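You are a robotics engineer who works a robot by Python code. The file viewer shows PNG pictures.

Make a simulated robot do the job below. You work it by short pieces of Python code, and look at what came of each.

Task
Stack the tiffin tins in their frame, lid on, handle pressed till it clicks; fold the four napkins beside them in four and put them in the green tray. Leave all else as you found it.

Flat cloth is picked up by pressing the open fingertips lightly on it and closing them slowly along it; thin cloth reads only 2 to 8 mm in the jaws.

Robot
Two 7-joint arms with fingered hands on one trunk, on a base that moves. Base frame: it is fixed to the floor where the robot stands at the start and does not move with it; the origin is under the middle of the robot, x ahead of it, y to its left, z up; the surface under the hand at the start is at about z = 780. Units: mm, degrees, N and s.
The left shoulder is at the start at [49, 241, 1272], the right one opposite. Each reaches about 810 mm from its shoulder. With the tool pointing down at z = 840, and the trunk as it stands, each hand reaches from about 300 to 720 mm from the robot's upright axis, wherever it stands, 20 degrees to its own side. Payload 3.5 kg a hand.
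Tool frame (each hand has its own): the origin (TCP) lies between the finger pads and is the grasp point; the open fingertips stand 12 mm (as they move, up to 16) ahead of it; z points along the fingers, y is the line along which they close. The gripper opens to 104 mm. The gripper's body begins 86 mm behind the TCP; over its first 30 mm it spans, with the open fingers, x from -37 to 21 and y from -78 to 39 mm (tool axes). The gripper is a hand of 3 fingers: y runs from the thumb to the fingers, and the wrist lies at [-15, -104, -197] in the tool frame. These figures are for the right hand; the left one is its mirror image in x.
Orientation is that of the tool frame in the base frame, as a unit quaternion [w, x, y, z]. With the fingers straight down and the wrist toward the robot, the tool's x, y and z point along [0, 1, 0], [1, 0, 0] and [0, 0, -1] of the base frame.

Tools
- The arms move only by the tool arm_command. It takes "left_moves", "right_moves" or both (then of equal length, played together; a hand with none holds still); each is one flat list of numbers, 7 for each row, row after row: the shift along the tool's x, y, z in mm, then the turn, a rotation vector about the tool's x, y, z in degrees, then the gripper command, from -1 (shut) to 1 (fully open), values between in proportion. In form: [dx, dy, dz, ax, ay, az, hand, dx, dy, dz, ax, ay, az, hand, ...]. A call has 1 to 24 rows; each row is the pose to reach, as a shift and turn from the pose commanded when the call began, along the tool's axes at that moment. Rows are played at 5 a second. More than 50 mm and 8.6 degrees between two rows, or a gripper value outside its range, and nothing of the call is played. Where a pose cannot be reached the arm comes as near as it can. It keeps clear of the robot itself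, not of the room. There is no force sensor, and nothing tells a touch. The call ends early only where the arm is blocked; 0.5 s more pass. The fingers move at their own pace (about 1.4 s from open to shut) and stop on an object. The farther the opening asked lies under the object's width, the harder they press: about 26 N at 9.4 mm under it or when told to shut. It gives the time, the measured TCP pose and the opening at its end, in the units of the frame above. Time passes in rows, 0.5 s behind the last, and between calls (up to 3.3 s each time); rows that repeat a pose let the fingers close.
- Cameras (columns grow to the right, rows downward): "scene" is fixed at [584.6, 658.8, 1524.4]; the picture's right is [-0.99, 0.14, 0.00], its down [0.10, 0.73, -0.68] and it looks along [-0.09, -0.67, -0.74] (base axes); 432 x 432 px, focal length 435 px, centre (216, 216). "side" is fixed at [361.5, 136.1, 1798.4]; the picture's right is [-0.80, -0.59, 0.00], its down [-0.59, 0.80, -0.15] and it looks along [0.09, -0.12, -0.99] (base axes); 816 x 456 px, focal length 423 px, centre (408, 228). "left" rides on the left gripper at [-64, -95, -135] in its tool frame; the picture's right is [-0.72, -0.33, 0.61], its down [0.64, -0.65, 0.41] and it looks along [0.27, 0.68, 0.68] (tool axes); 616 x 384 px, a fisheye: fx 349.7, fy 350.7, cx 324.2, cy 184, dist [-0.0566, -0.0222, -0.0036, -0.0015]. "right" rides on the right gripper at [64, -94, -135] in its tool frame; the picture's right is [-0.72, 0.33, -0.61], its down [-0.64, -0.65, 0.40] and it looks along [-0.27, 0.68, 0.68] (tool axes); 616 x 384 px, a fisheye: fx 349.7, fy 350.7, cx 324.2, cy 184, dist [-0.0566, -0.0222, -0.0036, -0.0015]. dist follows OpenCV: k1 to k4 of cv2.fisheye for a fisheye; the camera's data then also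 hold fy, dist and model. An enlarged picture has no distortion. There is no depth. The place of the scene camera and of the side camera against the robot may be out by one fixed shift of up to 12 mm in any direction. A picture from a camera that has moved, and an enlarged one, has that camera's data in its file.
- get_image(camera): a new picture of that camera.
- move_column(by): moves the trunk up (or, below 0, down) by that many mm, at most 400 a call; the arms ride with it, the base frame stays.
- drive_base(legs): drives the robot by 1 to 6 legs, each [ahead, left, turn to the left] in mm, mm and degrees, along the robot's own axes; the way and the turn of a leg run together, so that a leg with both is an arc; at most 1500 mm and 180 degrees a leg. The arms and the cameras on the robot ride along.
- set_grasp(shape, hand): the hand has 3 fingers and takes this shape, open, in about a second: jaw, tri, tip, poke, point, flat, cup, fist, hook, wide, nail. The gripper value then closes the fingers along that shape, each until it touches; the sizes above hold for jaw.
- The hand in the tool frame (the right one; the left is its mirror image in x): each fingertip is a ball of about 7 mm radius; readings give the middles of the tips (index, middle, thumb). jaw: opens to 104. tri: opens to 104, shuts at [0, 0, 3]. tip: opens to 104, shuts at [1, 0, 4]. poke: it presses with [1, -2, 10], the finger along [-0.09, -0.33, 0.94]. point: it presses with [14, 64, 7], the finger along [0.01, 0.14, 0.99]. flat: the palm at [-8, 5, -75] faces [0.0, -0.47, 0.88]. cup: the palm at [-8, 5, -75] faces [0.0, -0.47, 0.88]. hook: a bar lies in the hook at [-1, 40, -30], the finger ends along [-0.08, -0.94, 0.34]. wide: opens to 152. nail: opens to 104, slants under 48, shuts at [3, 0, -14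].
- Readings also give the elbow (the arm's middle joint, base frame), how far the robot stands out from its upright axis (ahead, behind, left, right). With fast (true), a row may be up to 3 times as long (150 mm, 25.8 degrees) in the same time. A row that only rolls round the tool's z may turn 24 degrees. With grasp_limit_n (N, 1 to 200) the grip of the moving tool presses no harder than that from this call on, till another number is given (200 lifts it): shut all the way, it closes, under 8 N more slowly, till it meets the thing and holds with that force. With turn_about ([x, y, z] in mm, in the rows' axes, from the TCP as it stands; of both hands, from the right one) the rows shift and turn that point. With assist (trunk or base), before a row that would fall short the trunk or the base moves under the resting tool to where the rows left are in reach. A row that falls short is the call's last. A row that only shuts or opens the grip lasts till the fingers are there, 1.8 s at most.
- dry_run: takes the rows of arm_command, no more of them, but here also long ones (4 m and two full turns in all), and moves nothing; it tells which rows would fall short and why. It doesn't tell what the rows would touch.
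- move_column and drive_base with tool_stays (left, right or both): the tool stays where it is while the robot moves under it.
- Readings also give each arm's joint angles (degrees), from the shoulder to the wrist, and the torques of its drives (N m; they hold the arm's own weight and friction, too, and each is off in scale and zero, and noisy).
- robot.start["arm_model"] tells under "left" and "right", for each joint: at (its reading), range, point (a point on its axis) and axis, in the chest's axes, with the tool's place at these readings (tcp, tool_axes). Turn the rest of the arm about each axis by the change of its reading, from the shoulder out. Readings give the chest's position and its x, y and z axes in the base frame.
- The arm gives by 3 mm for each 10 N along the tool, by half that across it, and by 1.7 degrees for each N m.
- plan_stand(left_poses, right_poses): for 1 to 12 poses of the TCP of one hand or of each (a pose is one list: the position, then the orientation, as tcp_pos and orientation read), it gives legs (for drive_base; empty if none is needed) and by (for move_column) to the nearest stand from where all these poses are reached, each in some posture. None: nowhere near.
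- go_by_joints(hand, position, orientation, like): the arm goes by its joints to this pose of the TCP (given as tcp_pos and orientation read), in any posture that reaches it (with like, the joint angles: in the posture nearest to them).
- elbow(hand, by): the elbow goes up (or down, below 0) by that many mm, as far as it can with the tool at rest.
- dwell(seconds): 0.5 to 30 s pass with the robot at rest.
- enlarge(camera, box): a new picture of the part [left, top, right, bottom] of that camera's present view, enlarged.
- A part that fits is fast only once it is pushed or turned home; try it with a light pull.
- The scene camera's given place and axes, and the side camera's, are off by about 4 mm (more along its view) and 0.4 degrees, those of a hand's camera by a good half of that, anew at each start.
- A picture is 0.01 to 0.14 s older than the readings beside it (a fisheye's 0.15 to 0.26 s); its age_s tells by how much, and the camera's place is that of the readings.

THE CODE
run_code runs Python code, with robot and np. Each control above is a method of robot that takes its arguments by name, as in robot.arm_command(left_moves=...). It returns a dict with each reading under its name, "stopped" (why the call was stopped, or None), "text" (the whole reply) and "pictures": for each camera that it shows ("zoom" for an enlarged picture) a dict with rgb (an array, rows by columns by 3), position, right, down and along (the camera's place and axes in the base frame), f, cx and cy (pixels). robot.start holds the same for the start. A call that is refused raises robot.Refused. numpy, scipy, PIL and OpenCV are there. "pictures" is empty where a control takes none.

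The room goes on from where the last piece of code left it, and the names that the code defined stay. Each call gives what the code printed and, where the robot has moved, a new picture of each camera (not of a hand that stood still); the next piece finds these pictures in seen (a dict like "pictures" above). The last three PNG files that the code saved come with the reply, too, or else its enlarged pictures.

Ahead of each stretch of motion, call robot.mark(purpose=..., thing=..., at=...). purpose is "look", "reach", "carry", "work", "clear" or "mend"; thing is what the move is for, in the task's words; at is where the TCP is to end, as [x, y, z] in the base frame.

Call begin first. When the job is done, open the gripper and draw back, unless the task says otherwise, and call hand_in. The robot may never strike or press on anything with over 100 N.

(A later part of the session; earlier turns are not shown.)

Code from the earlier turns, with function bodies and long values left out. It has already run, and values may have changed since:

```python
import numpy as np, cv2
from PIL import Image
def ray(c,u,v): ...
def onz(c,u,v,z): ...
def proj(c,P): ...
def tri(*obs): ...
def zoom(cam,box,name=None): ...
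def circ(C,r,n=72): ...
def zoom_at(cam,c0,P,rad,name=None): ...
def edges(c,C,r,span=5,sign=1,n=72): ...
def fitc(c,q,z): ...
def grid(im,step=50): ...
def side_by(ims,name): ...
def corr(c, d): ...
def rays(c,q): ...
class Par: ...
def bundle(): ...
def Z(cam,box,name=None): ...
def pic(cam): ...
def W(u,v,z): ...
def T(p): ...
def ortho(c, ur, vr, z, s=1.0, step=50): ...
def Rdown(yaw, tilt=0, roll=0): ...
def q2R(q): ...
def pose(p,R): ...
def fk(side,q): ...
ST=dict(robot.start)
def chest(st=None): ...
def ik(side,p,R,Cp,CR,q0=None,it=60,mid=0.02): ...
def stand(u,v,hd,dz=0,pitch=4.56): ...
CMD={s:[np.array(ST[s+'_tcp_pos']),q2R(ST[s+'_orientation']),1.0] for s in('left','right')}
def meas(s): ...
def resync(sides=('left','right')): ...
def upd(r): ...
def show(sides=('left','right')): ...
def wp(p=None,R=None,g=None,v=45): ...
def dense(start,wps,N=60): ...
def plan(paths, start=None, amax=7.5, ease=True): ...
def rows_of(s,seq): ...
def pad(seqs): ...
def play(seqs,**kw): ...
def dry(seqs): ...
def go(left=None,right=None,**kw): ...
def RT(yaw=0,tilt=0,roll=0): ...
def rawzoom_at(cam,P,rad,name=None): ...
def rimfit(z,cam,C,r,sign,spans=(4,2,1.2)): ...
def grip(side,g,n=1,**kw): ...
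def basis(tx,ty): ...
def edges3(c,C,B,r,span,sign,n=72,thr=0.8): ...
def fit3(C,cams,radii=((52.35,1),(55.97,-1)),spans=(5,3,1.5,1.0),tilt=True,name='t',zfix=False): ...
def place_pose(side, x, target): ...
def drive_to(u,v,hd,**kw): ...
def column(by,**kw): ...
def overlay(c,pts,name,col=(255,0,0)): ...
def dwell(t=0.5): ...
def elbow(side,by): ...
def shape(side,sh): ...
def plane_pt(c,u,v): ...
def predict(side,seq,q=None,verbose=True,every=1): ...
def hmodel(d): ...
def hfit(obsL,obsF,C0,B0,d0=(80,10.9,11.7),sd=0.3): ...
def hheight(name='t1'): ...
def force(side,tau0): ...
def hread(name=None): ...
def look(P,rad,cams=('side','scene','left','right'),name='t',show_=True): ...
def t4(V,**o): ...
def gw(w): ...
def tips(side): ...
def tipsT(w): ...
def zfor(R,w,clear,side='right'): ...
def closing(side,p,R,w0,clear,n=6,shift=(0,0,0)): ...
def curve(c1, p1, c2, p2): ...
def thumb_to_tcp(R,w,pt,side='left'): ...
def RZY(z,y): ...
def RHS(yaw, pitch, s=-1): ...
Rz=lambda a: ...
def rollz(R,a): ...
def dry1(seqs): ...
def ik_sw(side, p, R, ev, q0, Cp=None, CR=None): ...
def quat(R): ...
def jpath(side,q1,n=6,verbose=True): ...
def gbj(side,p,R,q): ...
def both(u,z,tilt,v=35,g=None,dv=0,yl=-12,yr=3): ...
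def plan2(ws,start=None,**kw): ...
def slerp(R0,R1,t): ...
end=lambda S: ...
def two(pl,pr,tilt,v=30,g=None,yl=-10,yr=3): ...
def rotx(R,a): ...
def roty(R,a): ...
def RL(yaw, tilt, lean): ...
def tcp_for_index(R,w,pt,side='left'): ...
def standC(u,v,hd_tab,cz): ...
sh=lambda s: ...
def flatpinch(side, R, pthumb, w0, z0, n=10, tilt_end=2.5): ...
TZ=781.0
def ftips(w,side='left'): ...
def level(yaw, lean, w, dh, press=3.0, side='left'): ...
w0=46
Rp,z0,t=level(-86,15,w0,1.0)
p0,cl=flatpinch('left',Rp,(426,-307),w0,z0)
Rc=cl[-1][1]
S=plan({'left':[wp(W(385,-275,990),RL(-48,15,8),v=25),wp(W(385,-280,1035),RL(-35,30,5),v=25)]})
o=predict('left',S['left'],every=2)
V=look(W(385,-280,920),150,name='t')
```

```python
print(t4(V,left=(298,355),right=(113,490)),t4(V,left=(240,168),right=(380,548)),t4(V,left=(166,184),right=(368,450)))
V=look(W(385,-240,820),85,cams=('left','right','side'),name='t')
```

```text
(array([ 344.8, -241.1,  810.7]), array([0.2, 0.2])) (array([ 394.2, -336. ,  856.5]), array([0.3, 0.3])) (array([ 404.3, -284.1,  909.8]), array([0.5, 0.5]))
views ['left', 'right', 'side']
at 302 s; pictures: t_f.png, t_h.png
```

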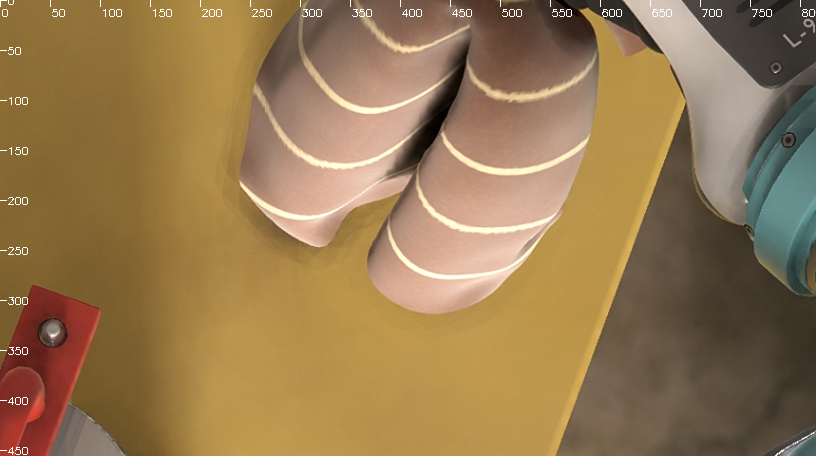

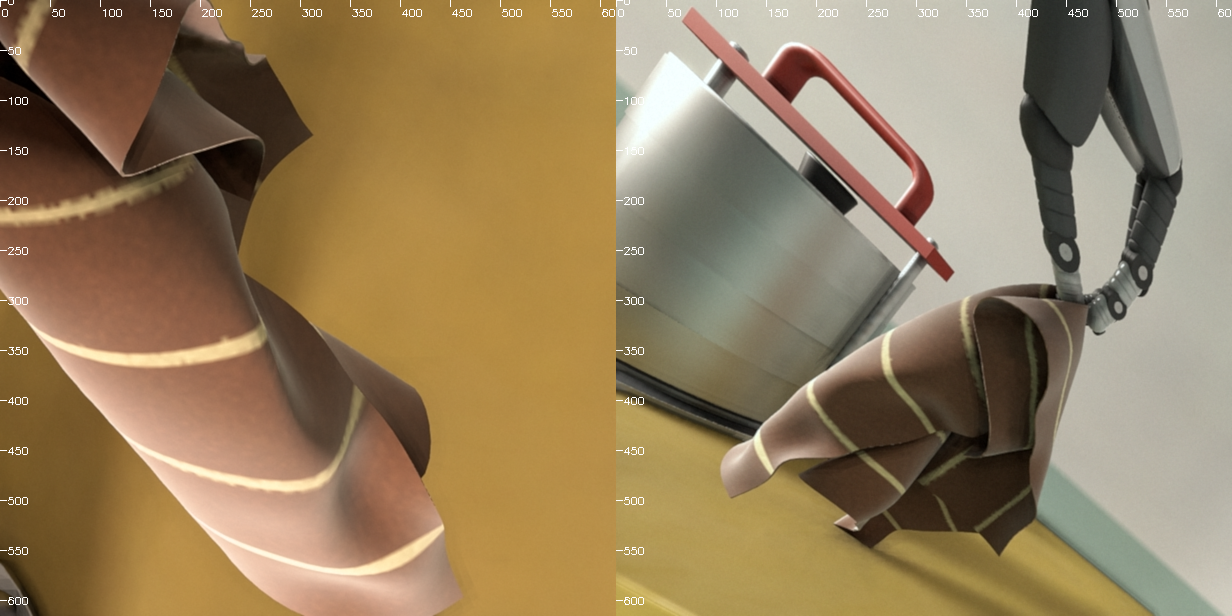

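```python
robot.mark(purpose='mend',thing='brown napkin: lay it aside',at=[float(x) for x in W(500,-300,810)])
column(80,tool_stays='left');show()
R0=RL(-35,30,5)
S=plan({'left':[wp(W(340,-285,1032),R0,v=20),wp(W(316,-288,1012),R0,v=14),wp(W(335,-290,985),R0,v=16),wp(W(400,-293,925),RL(-35,25,5),v=28),wp(W(480,-298,850),RL(-35,20,5),v=30),wp(W(505,-300,822),RL(-35,20,5),v=22)]})
o=predict('left',S['left'],every=3)
if dry1(S) and min(x[4] for x in o)>75:
    play(S);show(['left'])
V=look(W(390,-270,800),150,name='t')
```

```text
left uvz [ 385.  -280.5 1032.6] err [0. 0. 0.] rot [0. 0. 0.] w 3.1 q [ 57.  34. -83. 129.  -8. -76.  71.] elb [ 260.  103. 1131.]
right uvz [ 295.8 -504.7  998.8] err [0. 0. 0.] rot [0. 0. 0.] w 37.2 q [-23.  17.  -4. 137.   3. -29.  10.] elb [-187. -537. 1019.]
t 303.9 base [ -68.8 -225.7] 4.6 chest [ -41.5 -232.5 1291.2] stopped None
l 0 [ 374. -282. 1033.] e 0.0 mg 13 elb [ 259.  101. 1128.] wr [ 217. -175. 1151.] frame 192 [ 56.  34. -84. 131.  -9. -78.  71.]
l 3 [ 326. -286. 1025.] e 0.0 mg 8 elb [ 249.   86. 1107.] wr [ 169. -180. 1145.] frame 224 [ 52.  30. -88. 136. -15. -86.  71.]
l 6 [ 330. -290.  991.] e 0.0 mg 14 elb [ 240.   89. 1098.] wr [ 174. -183. 1110.] frame 222 [ 50.  30. -90. 130. -20. -81.  74.]
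l 9 [ 383. -292.  940.] e 0.0 mg 28 elb [ 246.   88. 1104.] wr [ 233. -190. 1070.] frame 193 [ 51.  30. -89. 116. -15. -68.  77.]
l 12 [ 445. -296.  884.] e 0.0 mg 48 elb [ 256.   64. 1107.] wr [ 305. -200. 1029.] frame 150 [ 54.  26. -89.  96.  -8. -53.  76.]
l 15 [ 498. -299.  830.] e 0.0 mg 42 elb [ 257.   25. 1099.] wr [ 361. -206.  980.] frame 114 [ 53.  19. -89.  72.  -9. -38.  78.]
l 16 [ 505. -300.  822.] e 0.0 mg 40 elb [ 256.   18. 1096.] wr [ 368. -207.  972.] frame 110 [ 53.  17. -89.  68. -10. -35.  79.]
17 every row is in reach
left uvz [ 503.9 -300.3  822.2] err [-1.1 -0.3  0.2] rot [-0.2  0.3 -0.1] w 1.0 q [ 52.  17. -87.  69.  -9. -35.  77.] elb [ 254.   19. 1094.]
t 308.4 base [ -68.8 -225.7] 4.6 chest [ -41.5 -232.5 1291. ] stopped None
views ['side', 'scene', 'left', 'right']
at 309 s; pictures: scene, right, left, side, t_f.png, t_h.png
```

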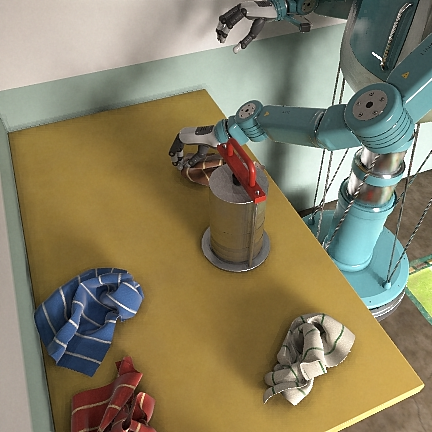

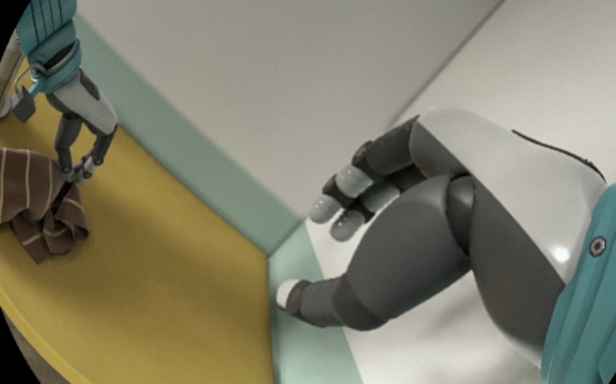

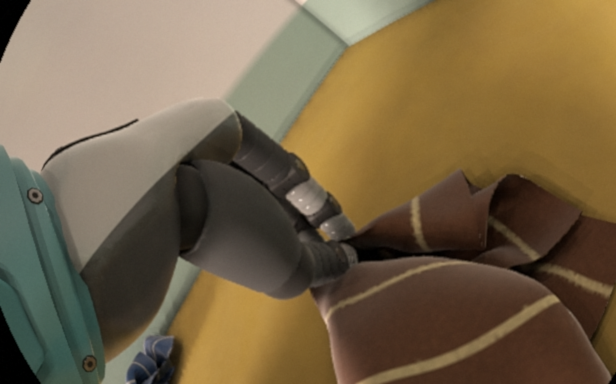

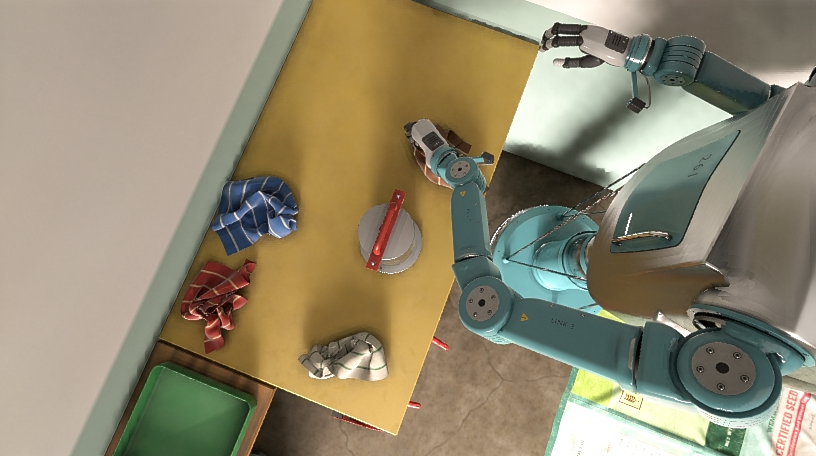

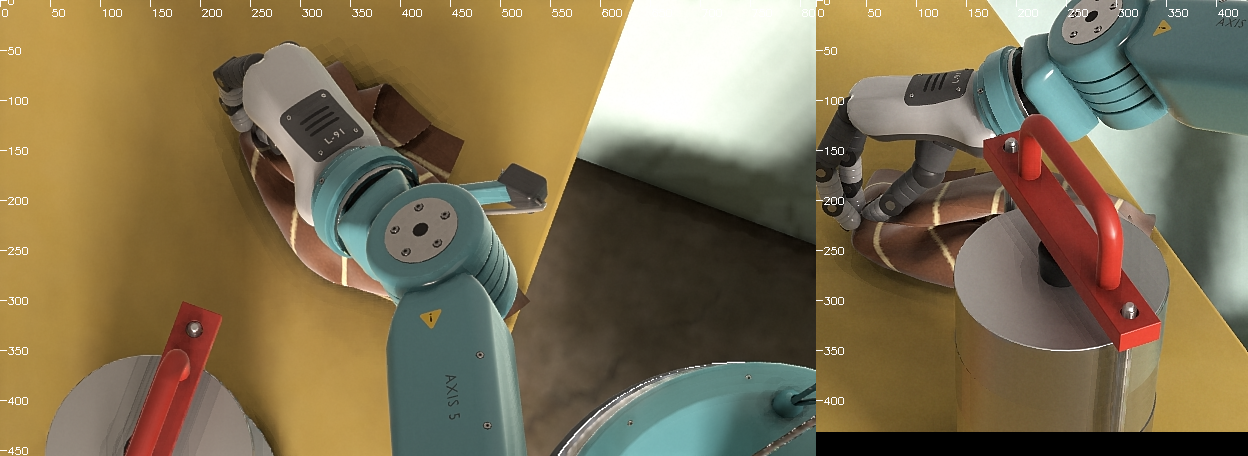

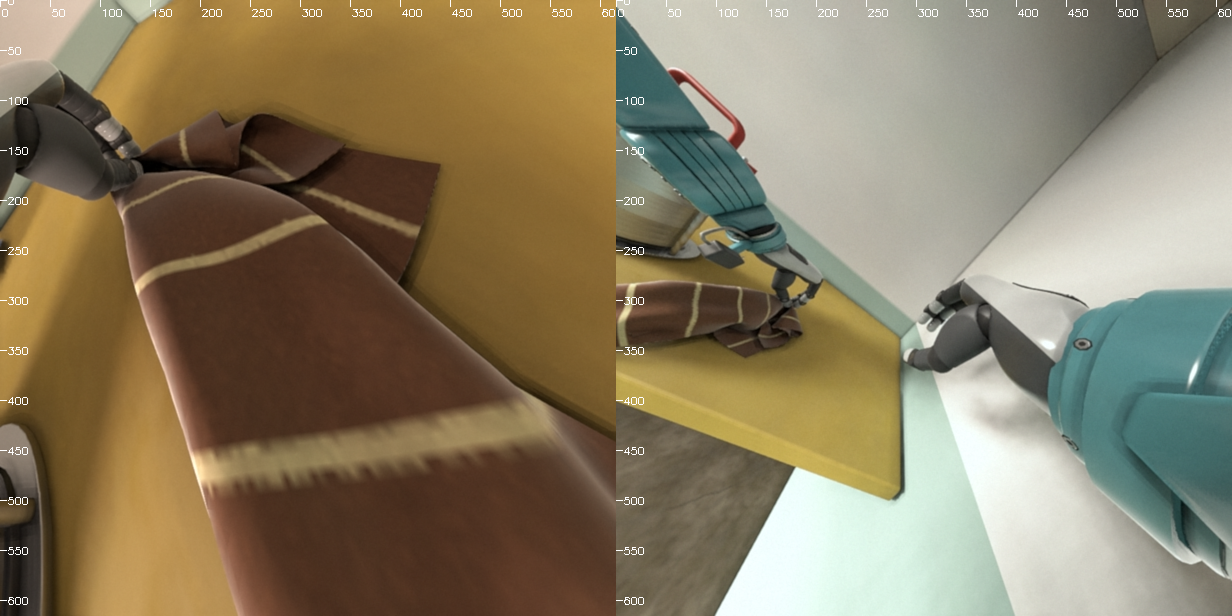

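```python
Vw=look(W(520,270,805),75,cams=('side','scene'),name='w')
Vw2=look(W(420,240,800),75,cams=('side','scene'),name='w2')
```

```text
views ['side', 'scene']
views ['side', 'scene']
at 309 s; pictures: w_f.png, w2_f.png
```

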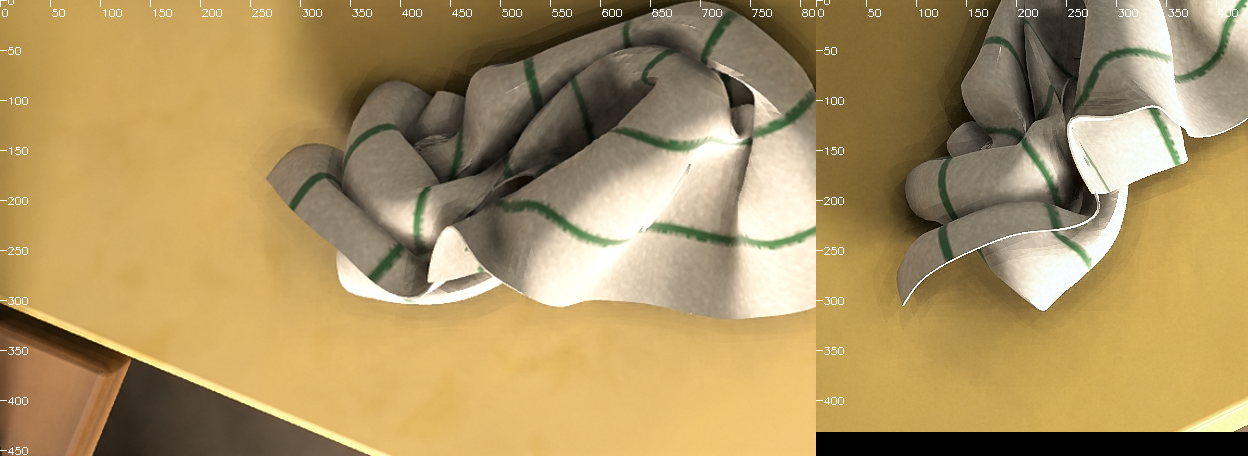

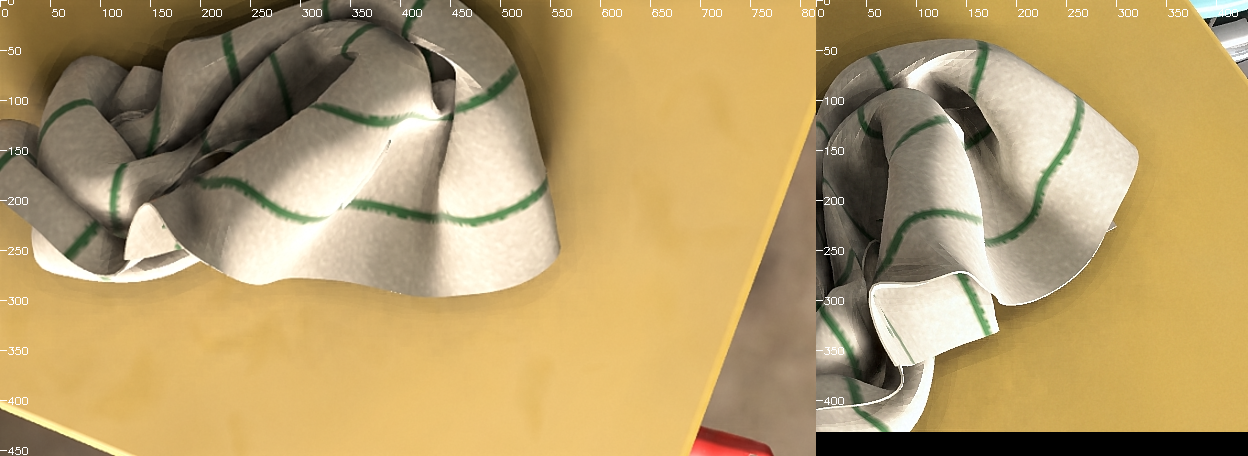

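```python
for nm,a,b in(('C1',(266,179),(87,306)),('s1',(292,209),(130,261)),('s2',(372,278),(240,229)),('s1b',(325,175),(128,226)),('s2b',(400,245),(236,203)),('edge2',(305,144),(82,268)),('edge2b',(305,144),(105,228)),('C3',(430,283),(275,196)),('C2',(340,280),(228,311)),('top',(447,227),(254,120))):
    print(nm,t4(Vw,side=a,scene=b))
curve(Vw['side'],[(275,163),(290,149),(310,143),(335,148)],Vw['scene'],[(87,306),(82,285),(82,268),(90,245),(105,228),(130,222)])
```

```text
C1 (array([575.5, 277.1, 791.6]), array([0., 0.]))
s1 (array([559.5, 276.5, 816.3]), array([0.8, 0.8]))
s2 (array([522.6, 284.8, 829.2]), array([0., 0.]))
s1b (array([553.6, 263.4, 811.7]), array([0.2, 0.2]))
s2b (array([518. , 273.7, 822.8]), array([1., 1.]))
edge2 (array([568.9, 262.5, 784.4]), array([0.4, 0.4]))
edge2b (array([562.7, 258.5, 809. ]), array([2.2, 2.2]))
C3 (array([504.3, 279.3, 827.7]), array([0.5, 0.5]))
C2 (array([534.3, 298.7, 800.7]), array([2.9, 2.9]))
top (array([503.5, 256.9, 844.4]), array([0.2, 0.2]))
(275, 163) [574.3 270.3 794.1] 0.0
(290, 149) [571.4 264.5 792.5] 0.2
(310, 143) [569.2 264.5 772.1] 0.0
(335, 148) [555.9 257.  798.2] 0.0
at 309 s; pictures: none, as the robot has not moved
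```

```python
R0=CMD['left'][1];p=CMD['left'][0]
robot.mark(purpose='clear',thing='brown napkin',at=[float(x) for x in W(335,-200,950)])
S=plan({'left':[wp(p+[0,0,4],R0,gw(30),v=15),wp(W(480,-296,875),R0,gw(36),v=30),wp(W(400,-260,935),RL(-40,30,10)),wp(W(335,-200,950),RL(-40,35,15))]})
o=predict('left',S['left'],every=4)
if dry1(S) and min(x[4] for x in o)>75:
    play(S)
    robot.mark(purpose='reach',thing='white napkin',at=[float(x) for x in W(563,268,808)])
    drive_to(-72,230,15.2);show()
```

```text
l 0 [ 505. -300.  823.] e 0.0 mg 40 elb [ 254.   19. 1094.] wr [ 368. -207.  973.] frame 111 [ 52.  17. -87.  69.  -9. -35.  77.]
l 4 [ 450. -286.  905.] e 0.0 mg 44 elb [ 257.   79. 1114.] wr [ 306. -188. 1047.] frame 150 [ 54.  29. -88. 100.  -8. -53.  74.]
l 8 [ 335. -200.  950.] e 0.0 mg 13 elb [ 189.  172. 1103.] wr [ 161. -101. 1049.] frame 147 [ 39.  47. -93. 131. -41. -71.  78.]
9 every row is in reach
left uvz [321.8 332.5 951.2] err [0. 0. 0.] rot [0. 0. 0.] w 35.5 q [ 41.  47. -95. 131. -41. -71.  79.] elb [ 115.  672. 1108.]
right uvz [339.2  25.6 999.5] err [0. 0. 0.] rot [0. 0. 0.] w 37.2 q [-23.  17.  -4. 137.   3. -29.  10.] elb [-131.  -92. 1020.]
t 314.3 base [-64.  229.7] 14.8 chest [ -42.2  232.2 1292. ] stopped None
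at 314 s; pictures: scene, right, left, side
```

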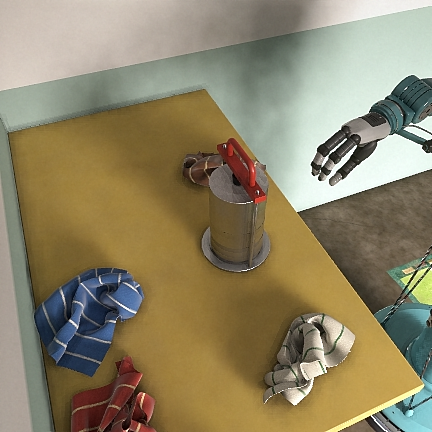

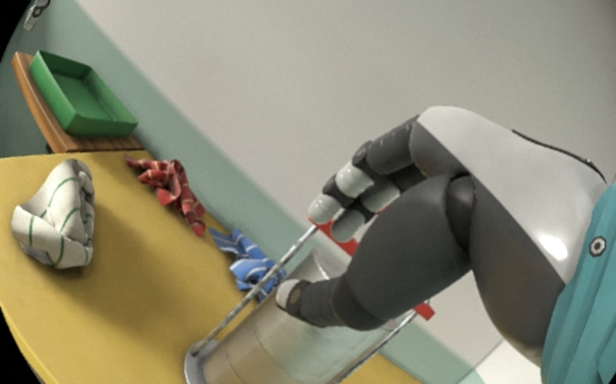

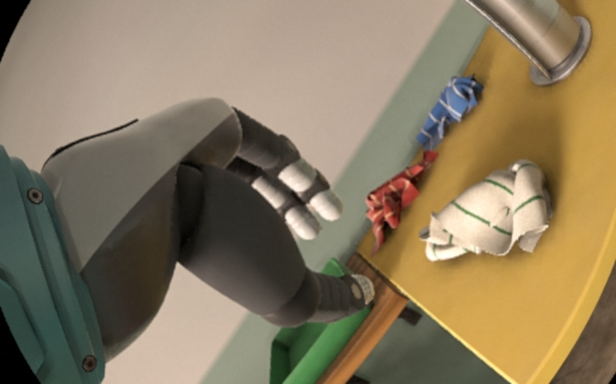

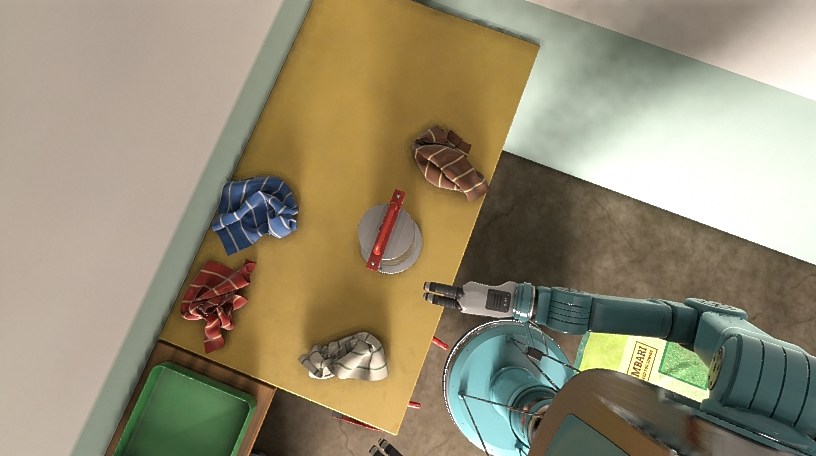

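```python
V=look(W(470,245,800),125,name='t')
```

```text
views ['side', 'scene', 'left', 'right']
at 314 s; pictures: t_f.png, t_h.png
```

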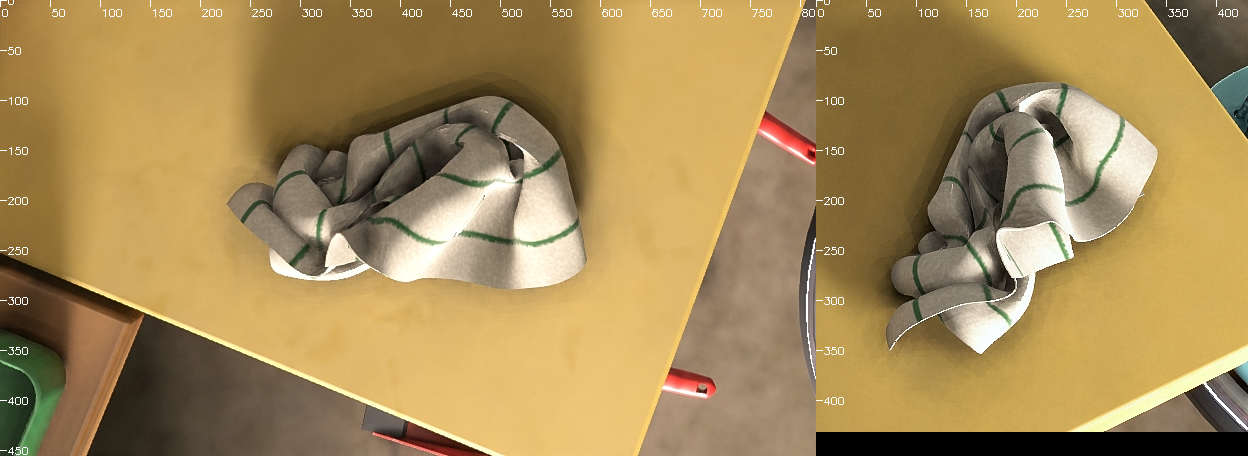

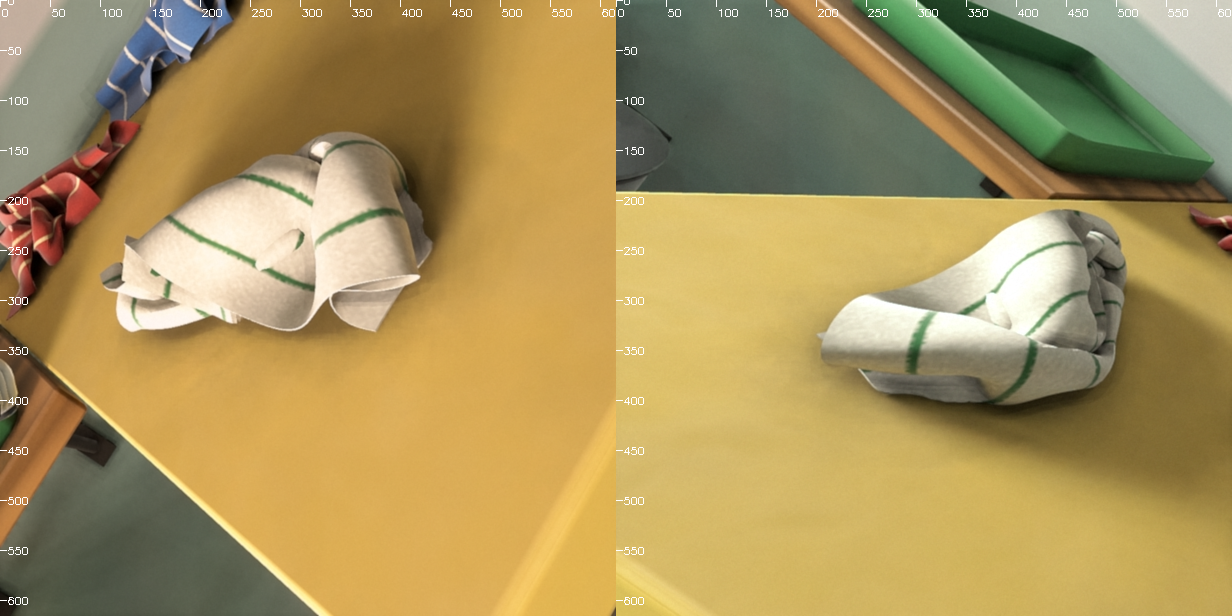

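```python
V=look(W(505,275,822),55,name='t')
```

```text
views ['side', 'scene', 'left', 'right']
at 314 s; pictures: t_f.png, t_h.png
```

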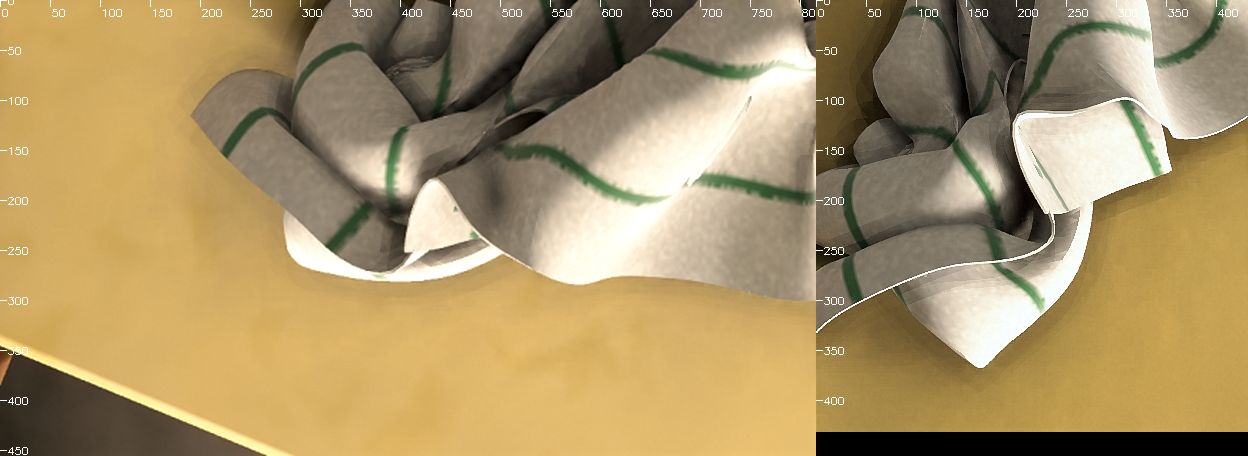

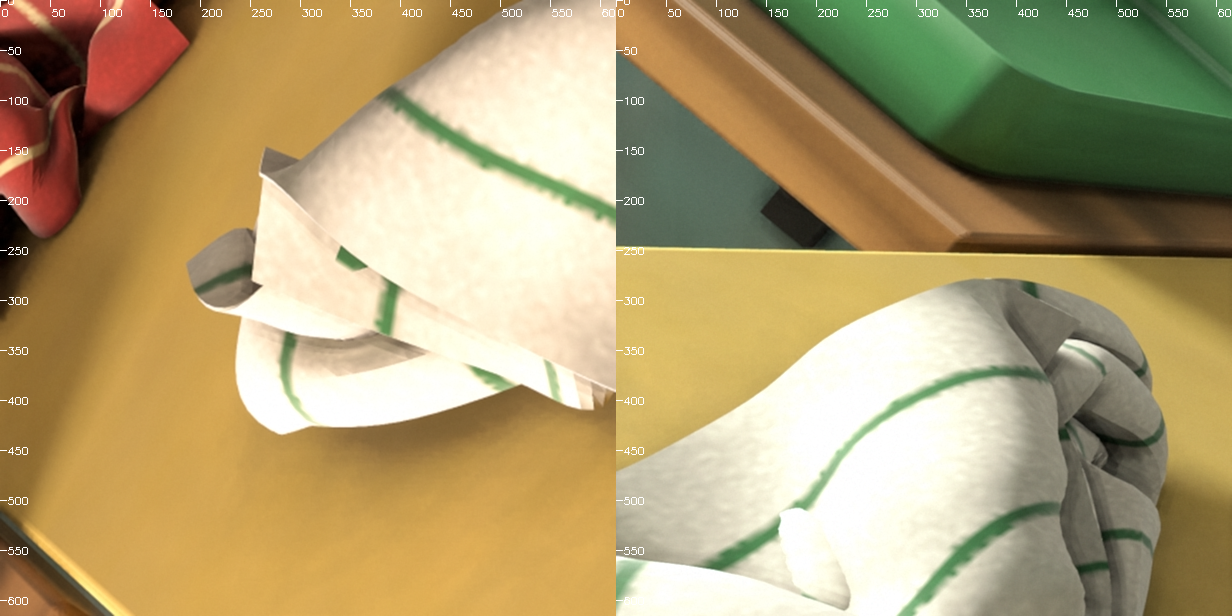

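```python
Rg=RL(-80,42,6);w0=40
def tcp_for_thumb(R,w,pt,side='left'): return np.array(pt)-R@ftips(w,side)[2]
th_pre=W(551,305,812);pre=tcp_for_thumb(Rg,w0,th_pre);print(T(pre))
dz=165
mid=W(500,330,T(pre)[2]+dz)
S=plan({'left':[wp(W(410,335,985),RL(-55,40,12),gw(w0)),wp(mid,Rg,gw(w0))],'right':[wp(W(325,40,1070)),wp(W(315,55,1120),RT(15,50))]})
o=predict('left',S['left'],every=4);o=predict('right',S['right'],every=4);dry1(S)
```

```text
[554.  286.4 833. ]
l 0 [335. 333. 958.] e 0.0 mg 14 elb [ 118.  683. 1123.] wr [ 150.  414. 1055.] frame 347 [ 44.  50. -94. 130. -40. -64.  81.]
l 4 [425. 335. 988.] e 0.0 mg 36 elb [ 118.  700. 1146.] wr [ 298.  500. 1070.] frame 324 [ 45.  54. -71. 108. -49.  -3.  98.]
l 8 [500. 330. 998.] e 0.0 mg 56 elb [ 196.  615. 1134.] wr [ 458.  536. 1075.] frame 316 [ 55.  33. -58.  61. -38.  52.  82.]
r 0 [ 337.   28. 1012.] e 0.0 mg 5 elb [-129.  -93. 1019.] wr [ 133.  -25. 1088.] frame 105 [-23.  17.  -4. 139.   3. -32.  10.]
r 4 [ 323.   42. 1079.] e 32.4 mg 0 elb [  47. -281. 1178.] wr [ 135.  -22. 1118.] frame 144 [ 34.  69. -76. 144. -44. -62.  97.]
r 8 [ 315.   55. 1120.] e 42.5 mg 0 elb [  41. -288. 1194.] wr [ 131.  -35. 1115.] frame 177 [ 36.  73. -80. 144. -60. -58. 108.]
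9 right hand would fall short: row 3, 4, 5, 6, 7, 8, 9 (row 3: joint 4 at its end (1 is at the shoulder); short by 15.0 mm and 0.0 degrees; the last pose is in reach with the trunk moved by 100.0 mm; with assist the robot
at 314 s; pictures: scene, side
```

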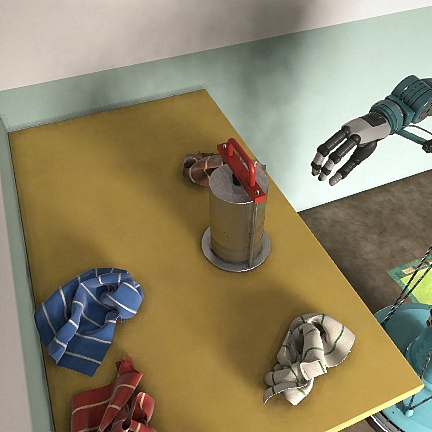

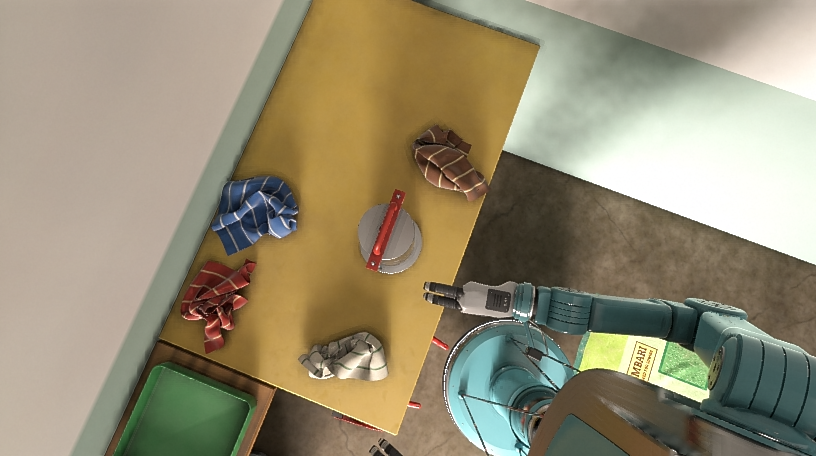

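```python
dz=158
mid=W(505,325,T(pre)[2]+dz+15)
S=plan({'left':[wp(W(410,335,985),RL(-55,40,12),gw(w0)),wp(mid,Rg,gw(w0))]})
robot.mark(purpose='reach',thing='white napkin',at=[float(x) for x in W(558,260,801)])
if dry1(S):
    play(S);column(-dz);show()
    S=plan({'left':[wp(pre+W(-3,8,2),Rg,v=25)]});o=predict('left',S['left']+[(tcp_for_thumb(Rg,w0,W(556,266,796)),Rg,0)],every=4)
    if dry1(S): play(S);show(['left']);print(tips('left'))
V=look(W(558,275,805),55,name='t')
```

```text
9 every row is in reach
left uvz [504.4 326.  848.9] err [0. 0. 0.] rot [0. 0. 0.] w 39.4 q [ 56.  40. -55.  78. -43.  46.  89.] elb [210. 647. 966.]
right uvz [339.1  26.6 842.2] err [0. 0. 0.] rot [0. 0. 0.] w 37.2 q [-26.  16.  -2. 142.   3. -24.   8.] elb [-135.  -87.  883.]
t 319.0 base [-64.1 230.3] 14.8 chest [   1.8  233.  1134.3] stopped None
l 0 [513. 320. 846.] e 0.0 mg 60 elb [217. 636. 965.] wr [471. 526. 923.] frame 307 [ 57.  37. -56.  75. -43.  46.  88.]
l 4 [559. 247. 817.] e 0.0 mg 42 elb [262. 549. 961.] wr [517. 453. 894.] frame 248 [ 63.  19. -58.  51. -44.  49.  81.]
4 every row is in reach
left uvz [550.7 293.4 835.1] err [-0.3 -1.   0.1] rot [-0.1  0.  -0.2] w 39.4 q [ 62.  27. -56.  59. -44.  51.  84.] elb [249. 589. 965.]
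t 320.2 base [-64.1 230.3] 14.8 chest [   2.1  233.  1134.2] stopped None
[[548.8 269.7 850.1]
 [566.5 274.  851.1]
 [549.  312.4 813.5]]
views ['side', 'scene', 'left', 'right']
at 320 s; pictures: scene, right, left, side, t_f.png, t_h.png
```

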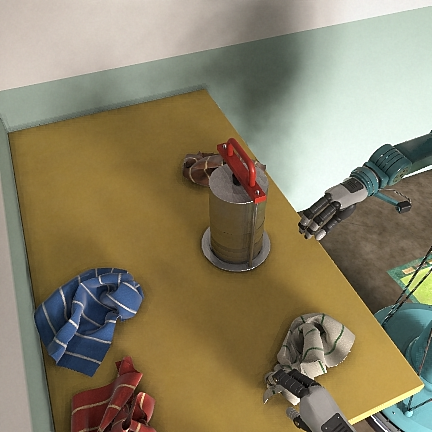

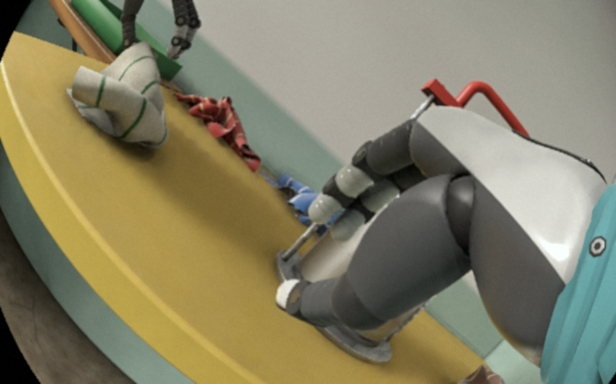

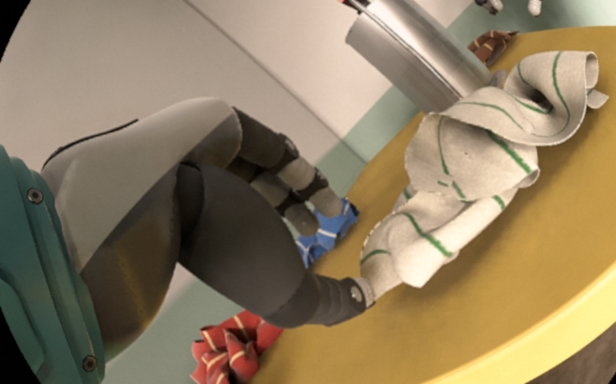

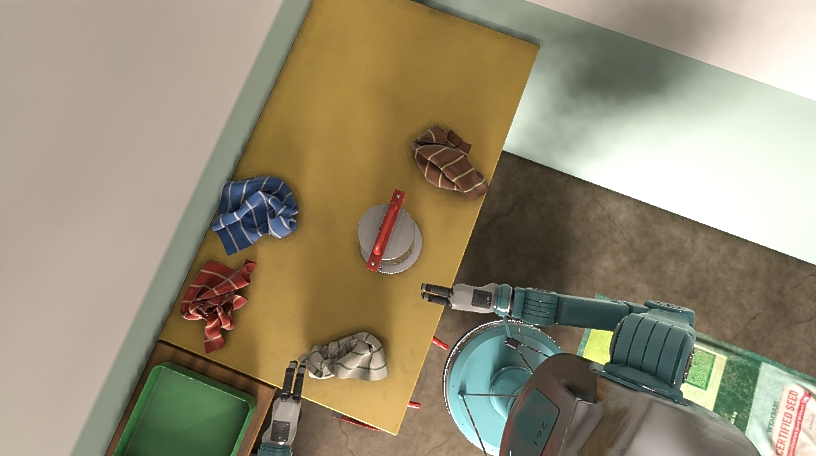

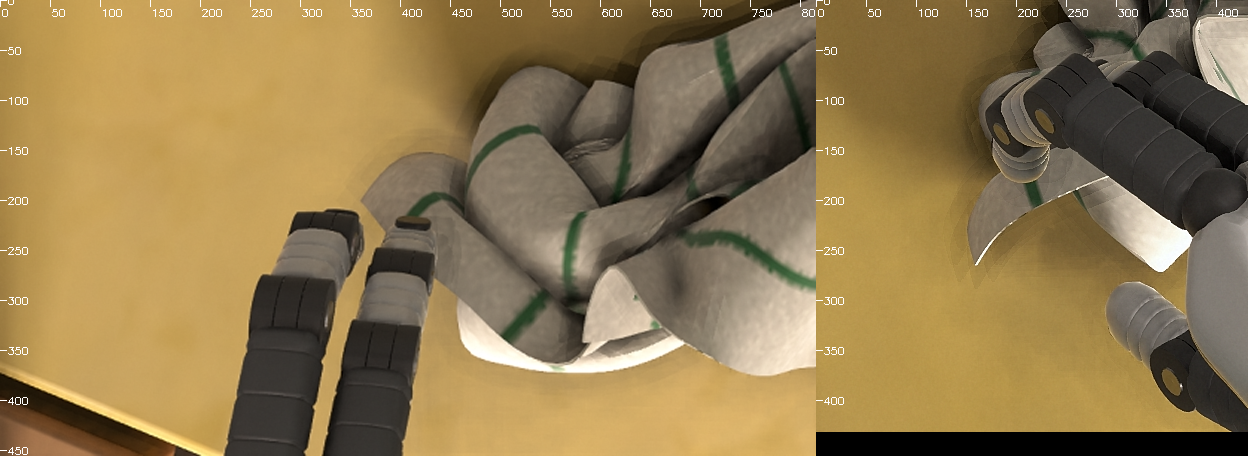

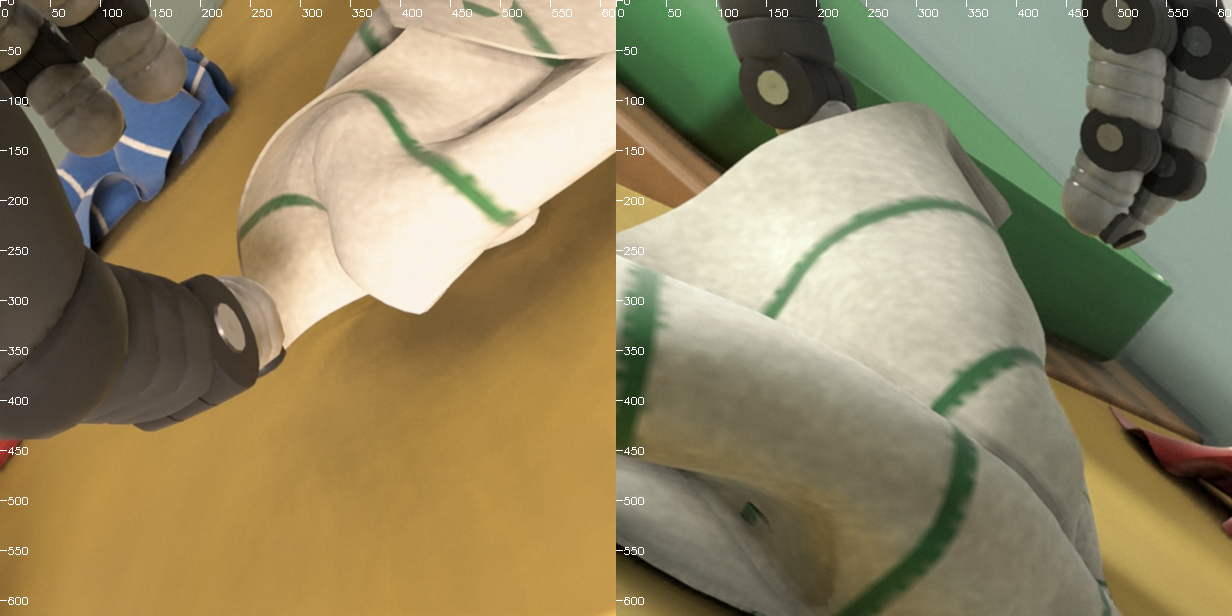

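```python
def ovtips(V,side,cams=None,name='a'):
    ims=[]
    for cam in cams or V:
        im=V[cam]['rgb'].copy()
        for tp in tips(side):
            P=W(*tp);q=proj(V[cam],P[None])[0];d=np.linalg.norm(P-V[cam]['position']);r=7*V[cam]['f']/d
            cv2.circle(im,(int(q[0]),int(q[1])),int(r),(255,0,0),1)
        ims.append(im)
    side_by(ims,name)
ovtips(V,'left',('side','scene'))
print('s1',t4(V,left=(240,238),scene=(220,208)),'s2',t4(V,left=(352,90),side=(505,340)))
print('C1',t4(V,side=(362,200),scene=(160,266)))
```

```text
s1 (array([559.1, 276.2, 815. ]), array([0.1, 0.1])) s2 (array([519.3, 284.6, 826.7]), array([3.9, 3.9]))
C1 (array([575.4, 276.9, 790.9]), array([0.1, 0.1]))
at 320 s; pictures: a.png
```

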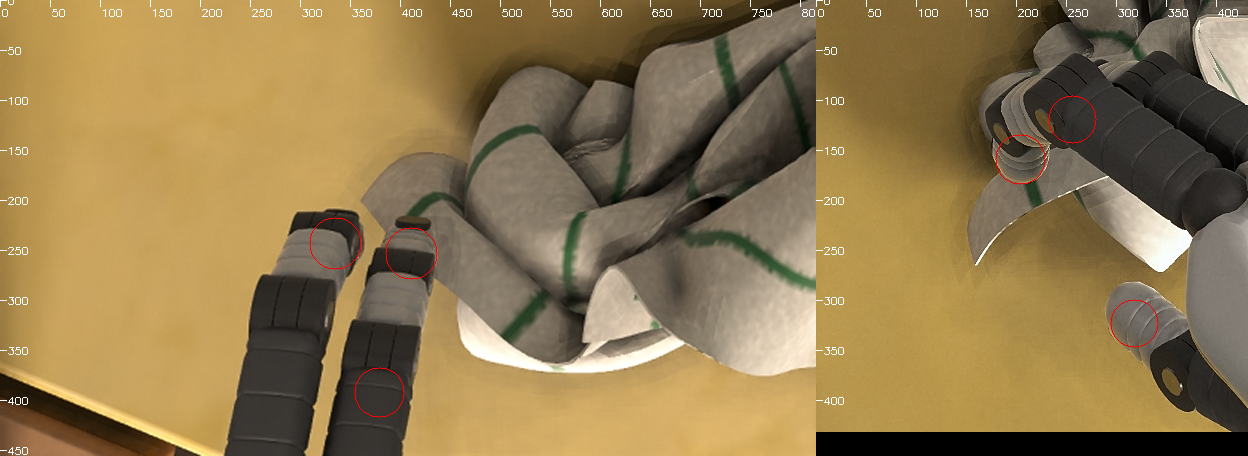

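```python
S=plan({'left':[wp(tcp_for_thumb(Rg,w0,W(555,295,800)),Rg,v=16),wp(tcp_for_thumb(Rg,w0,W(559,269,798)),Rg,v=12)]})
n=6
S['left']+=[(tcp_for_thumb(Rg,w0*(1-i/n),W(559,269-2*i/n,798+3*i/n)),Rg,gw(w0*(1-i/n))) for i in range(1,n+1)]
S['left']+=[S['left'][-1]]
play(S,grasp_limit_n=12);show(['left']);print(tips('left'))
V=look(W(560,268,803),45,name='t')
```

```text
left uvz [559.6 261.2 808.9] err [ 0.2 -1.8  0.3] rot [-0.1  0.1 -0.1] w 0.0 q [ 62.  20. -56.  49. -44.  52.  79.] elb [260. 550. 958.]
t 323.8 base [-64.1 230.3] 14.8 chest [   2.1  232.9 1134.2] stopped None
[[553.7 254.4 807.5]
 [571.9 261.9 807.1]
 [560.2 264.9 799.9]]
views ['side', 'scene', 'left', 'right']
at 324 s; pictures: scene, left, side, t_f.png, t_h.png
```

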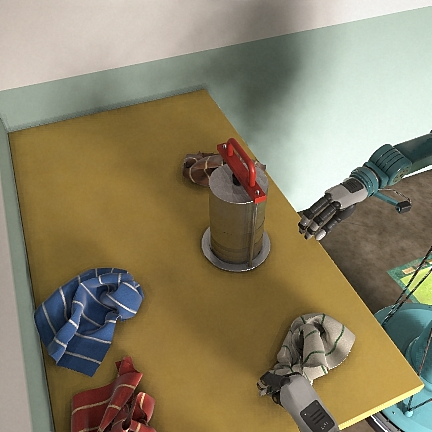

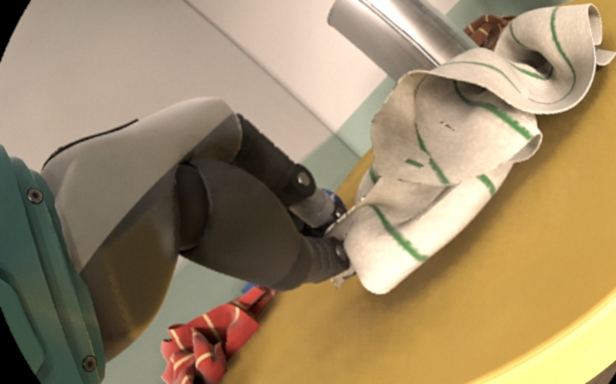

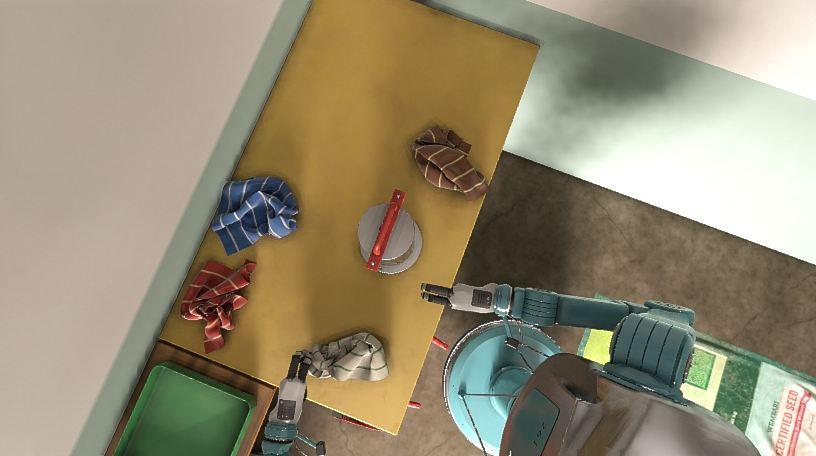

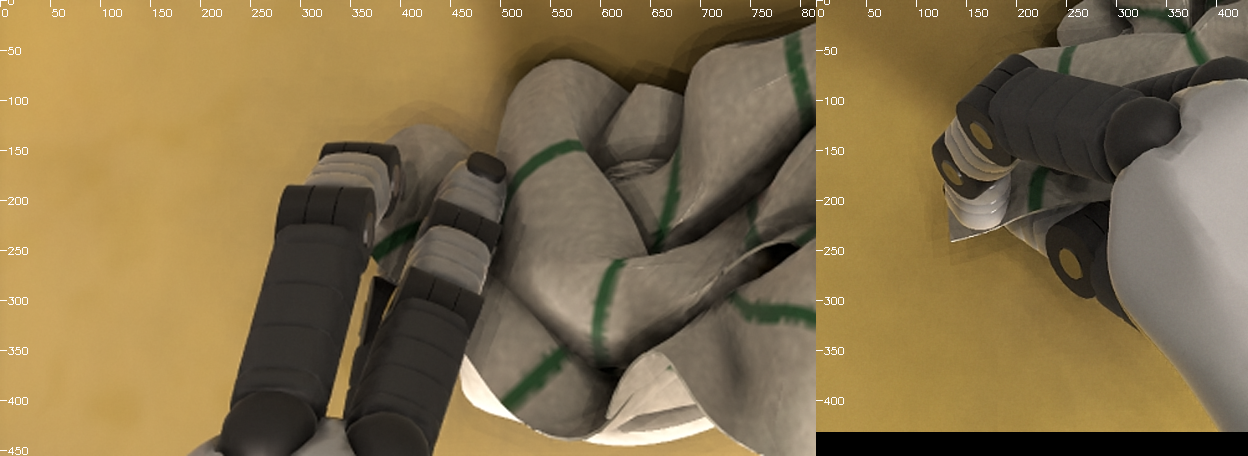

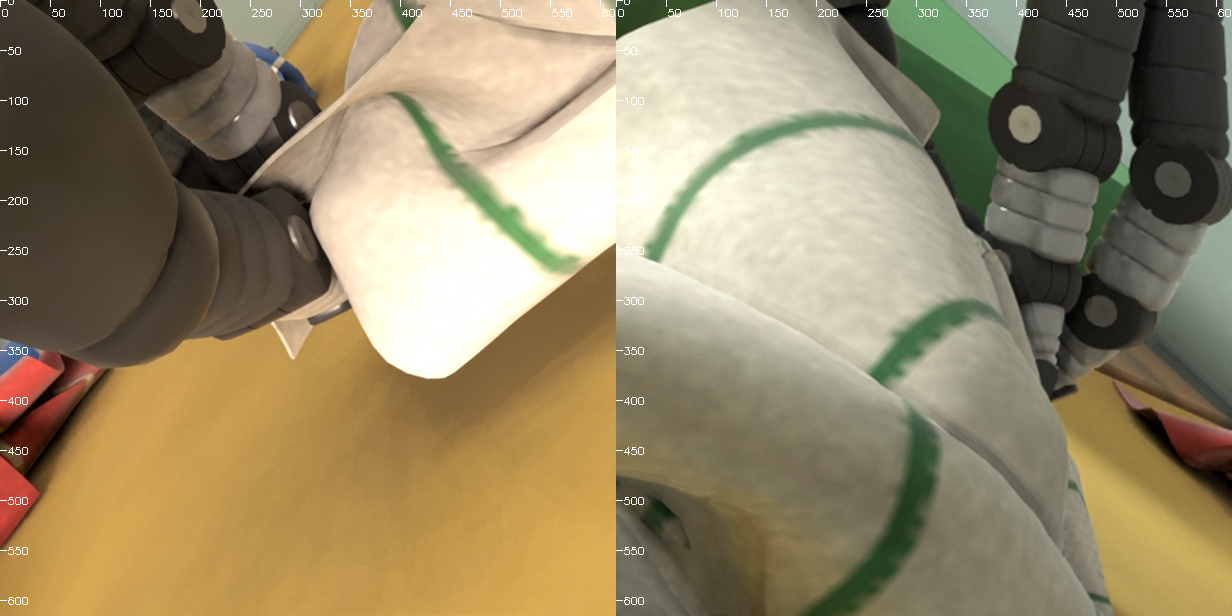

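```python
robot.mark(purpose='carry',thing='white napkin',at=[float(x) for x in W(520,280,1195)])
S=plan({'left':[wp(W(556,262,840),Rg,v=15),wp(W(535,268,930),RL(-65,46,5),v=30),wp(W(520,280,1037),RL(-45,52,0),v=35)]})
o=predict('left',S['left'],every=4)
if dry1(S):
    play(S);column(158);dwell(2.5);show()
V=look(W(520,280,1000),230,name='t')
```

```text
l 0 [559. 263. 817.] e 0.0 mg 44 elb [260. 557. 960.] wr [517. 468. 894.] frame 262 [ 62.  21. -57.  52. -44.  50.  81.]
l 4 [542. 265. 901.] e 0.0 mg 59 elb [240. 626. 984.] wr [468. 465. 969.] frame 259 [ 64.  36. -62.  83. -48.  27. 102.]
l 8 [ 522.  278. 1021.] e 0.0 mg 31 elb [ 240.  684. 1112.] wr [ 384.  449. 1064.] frame 268 [ 97.  50. -98. 113. -29. -19. 113.]
l 9 [ 520.  280. 1037.] e 0.0 mg 28 elb [ 239.  686. 1123.] wr [ 375.  446. 1076.] frame 271 [ 100.   50. -100.  116.  -25.  -23.  112.]
10 every row is in reach
left uvz [ 520.3  279.3 1195.1] err [-0.5  0.1  1.3] rot [0. 0. 0.] w 0.0 q [ 73.  45. -74. 104.  11. -13.  65.] elb [ 202.  664. 1215.]
right uvz [339.2  26.7 999.7] err [ 0.1 -0.   0.8] rot [-0.1 -0.1 -0. ] w 37.2 q [-23.  16.  -4. 137.   4. -29.   8.] elb [-131.  -89. 1019.]
t 332.4 base [-70.2 234.2] 14.6 chest [ -42.3  233.4 1292.2] stopped None
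views ['side', 'scene', 'left', 'right']
at 335 s; pictures: scene, right, left, side, t_f.png, t_h.png
```

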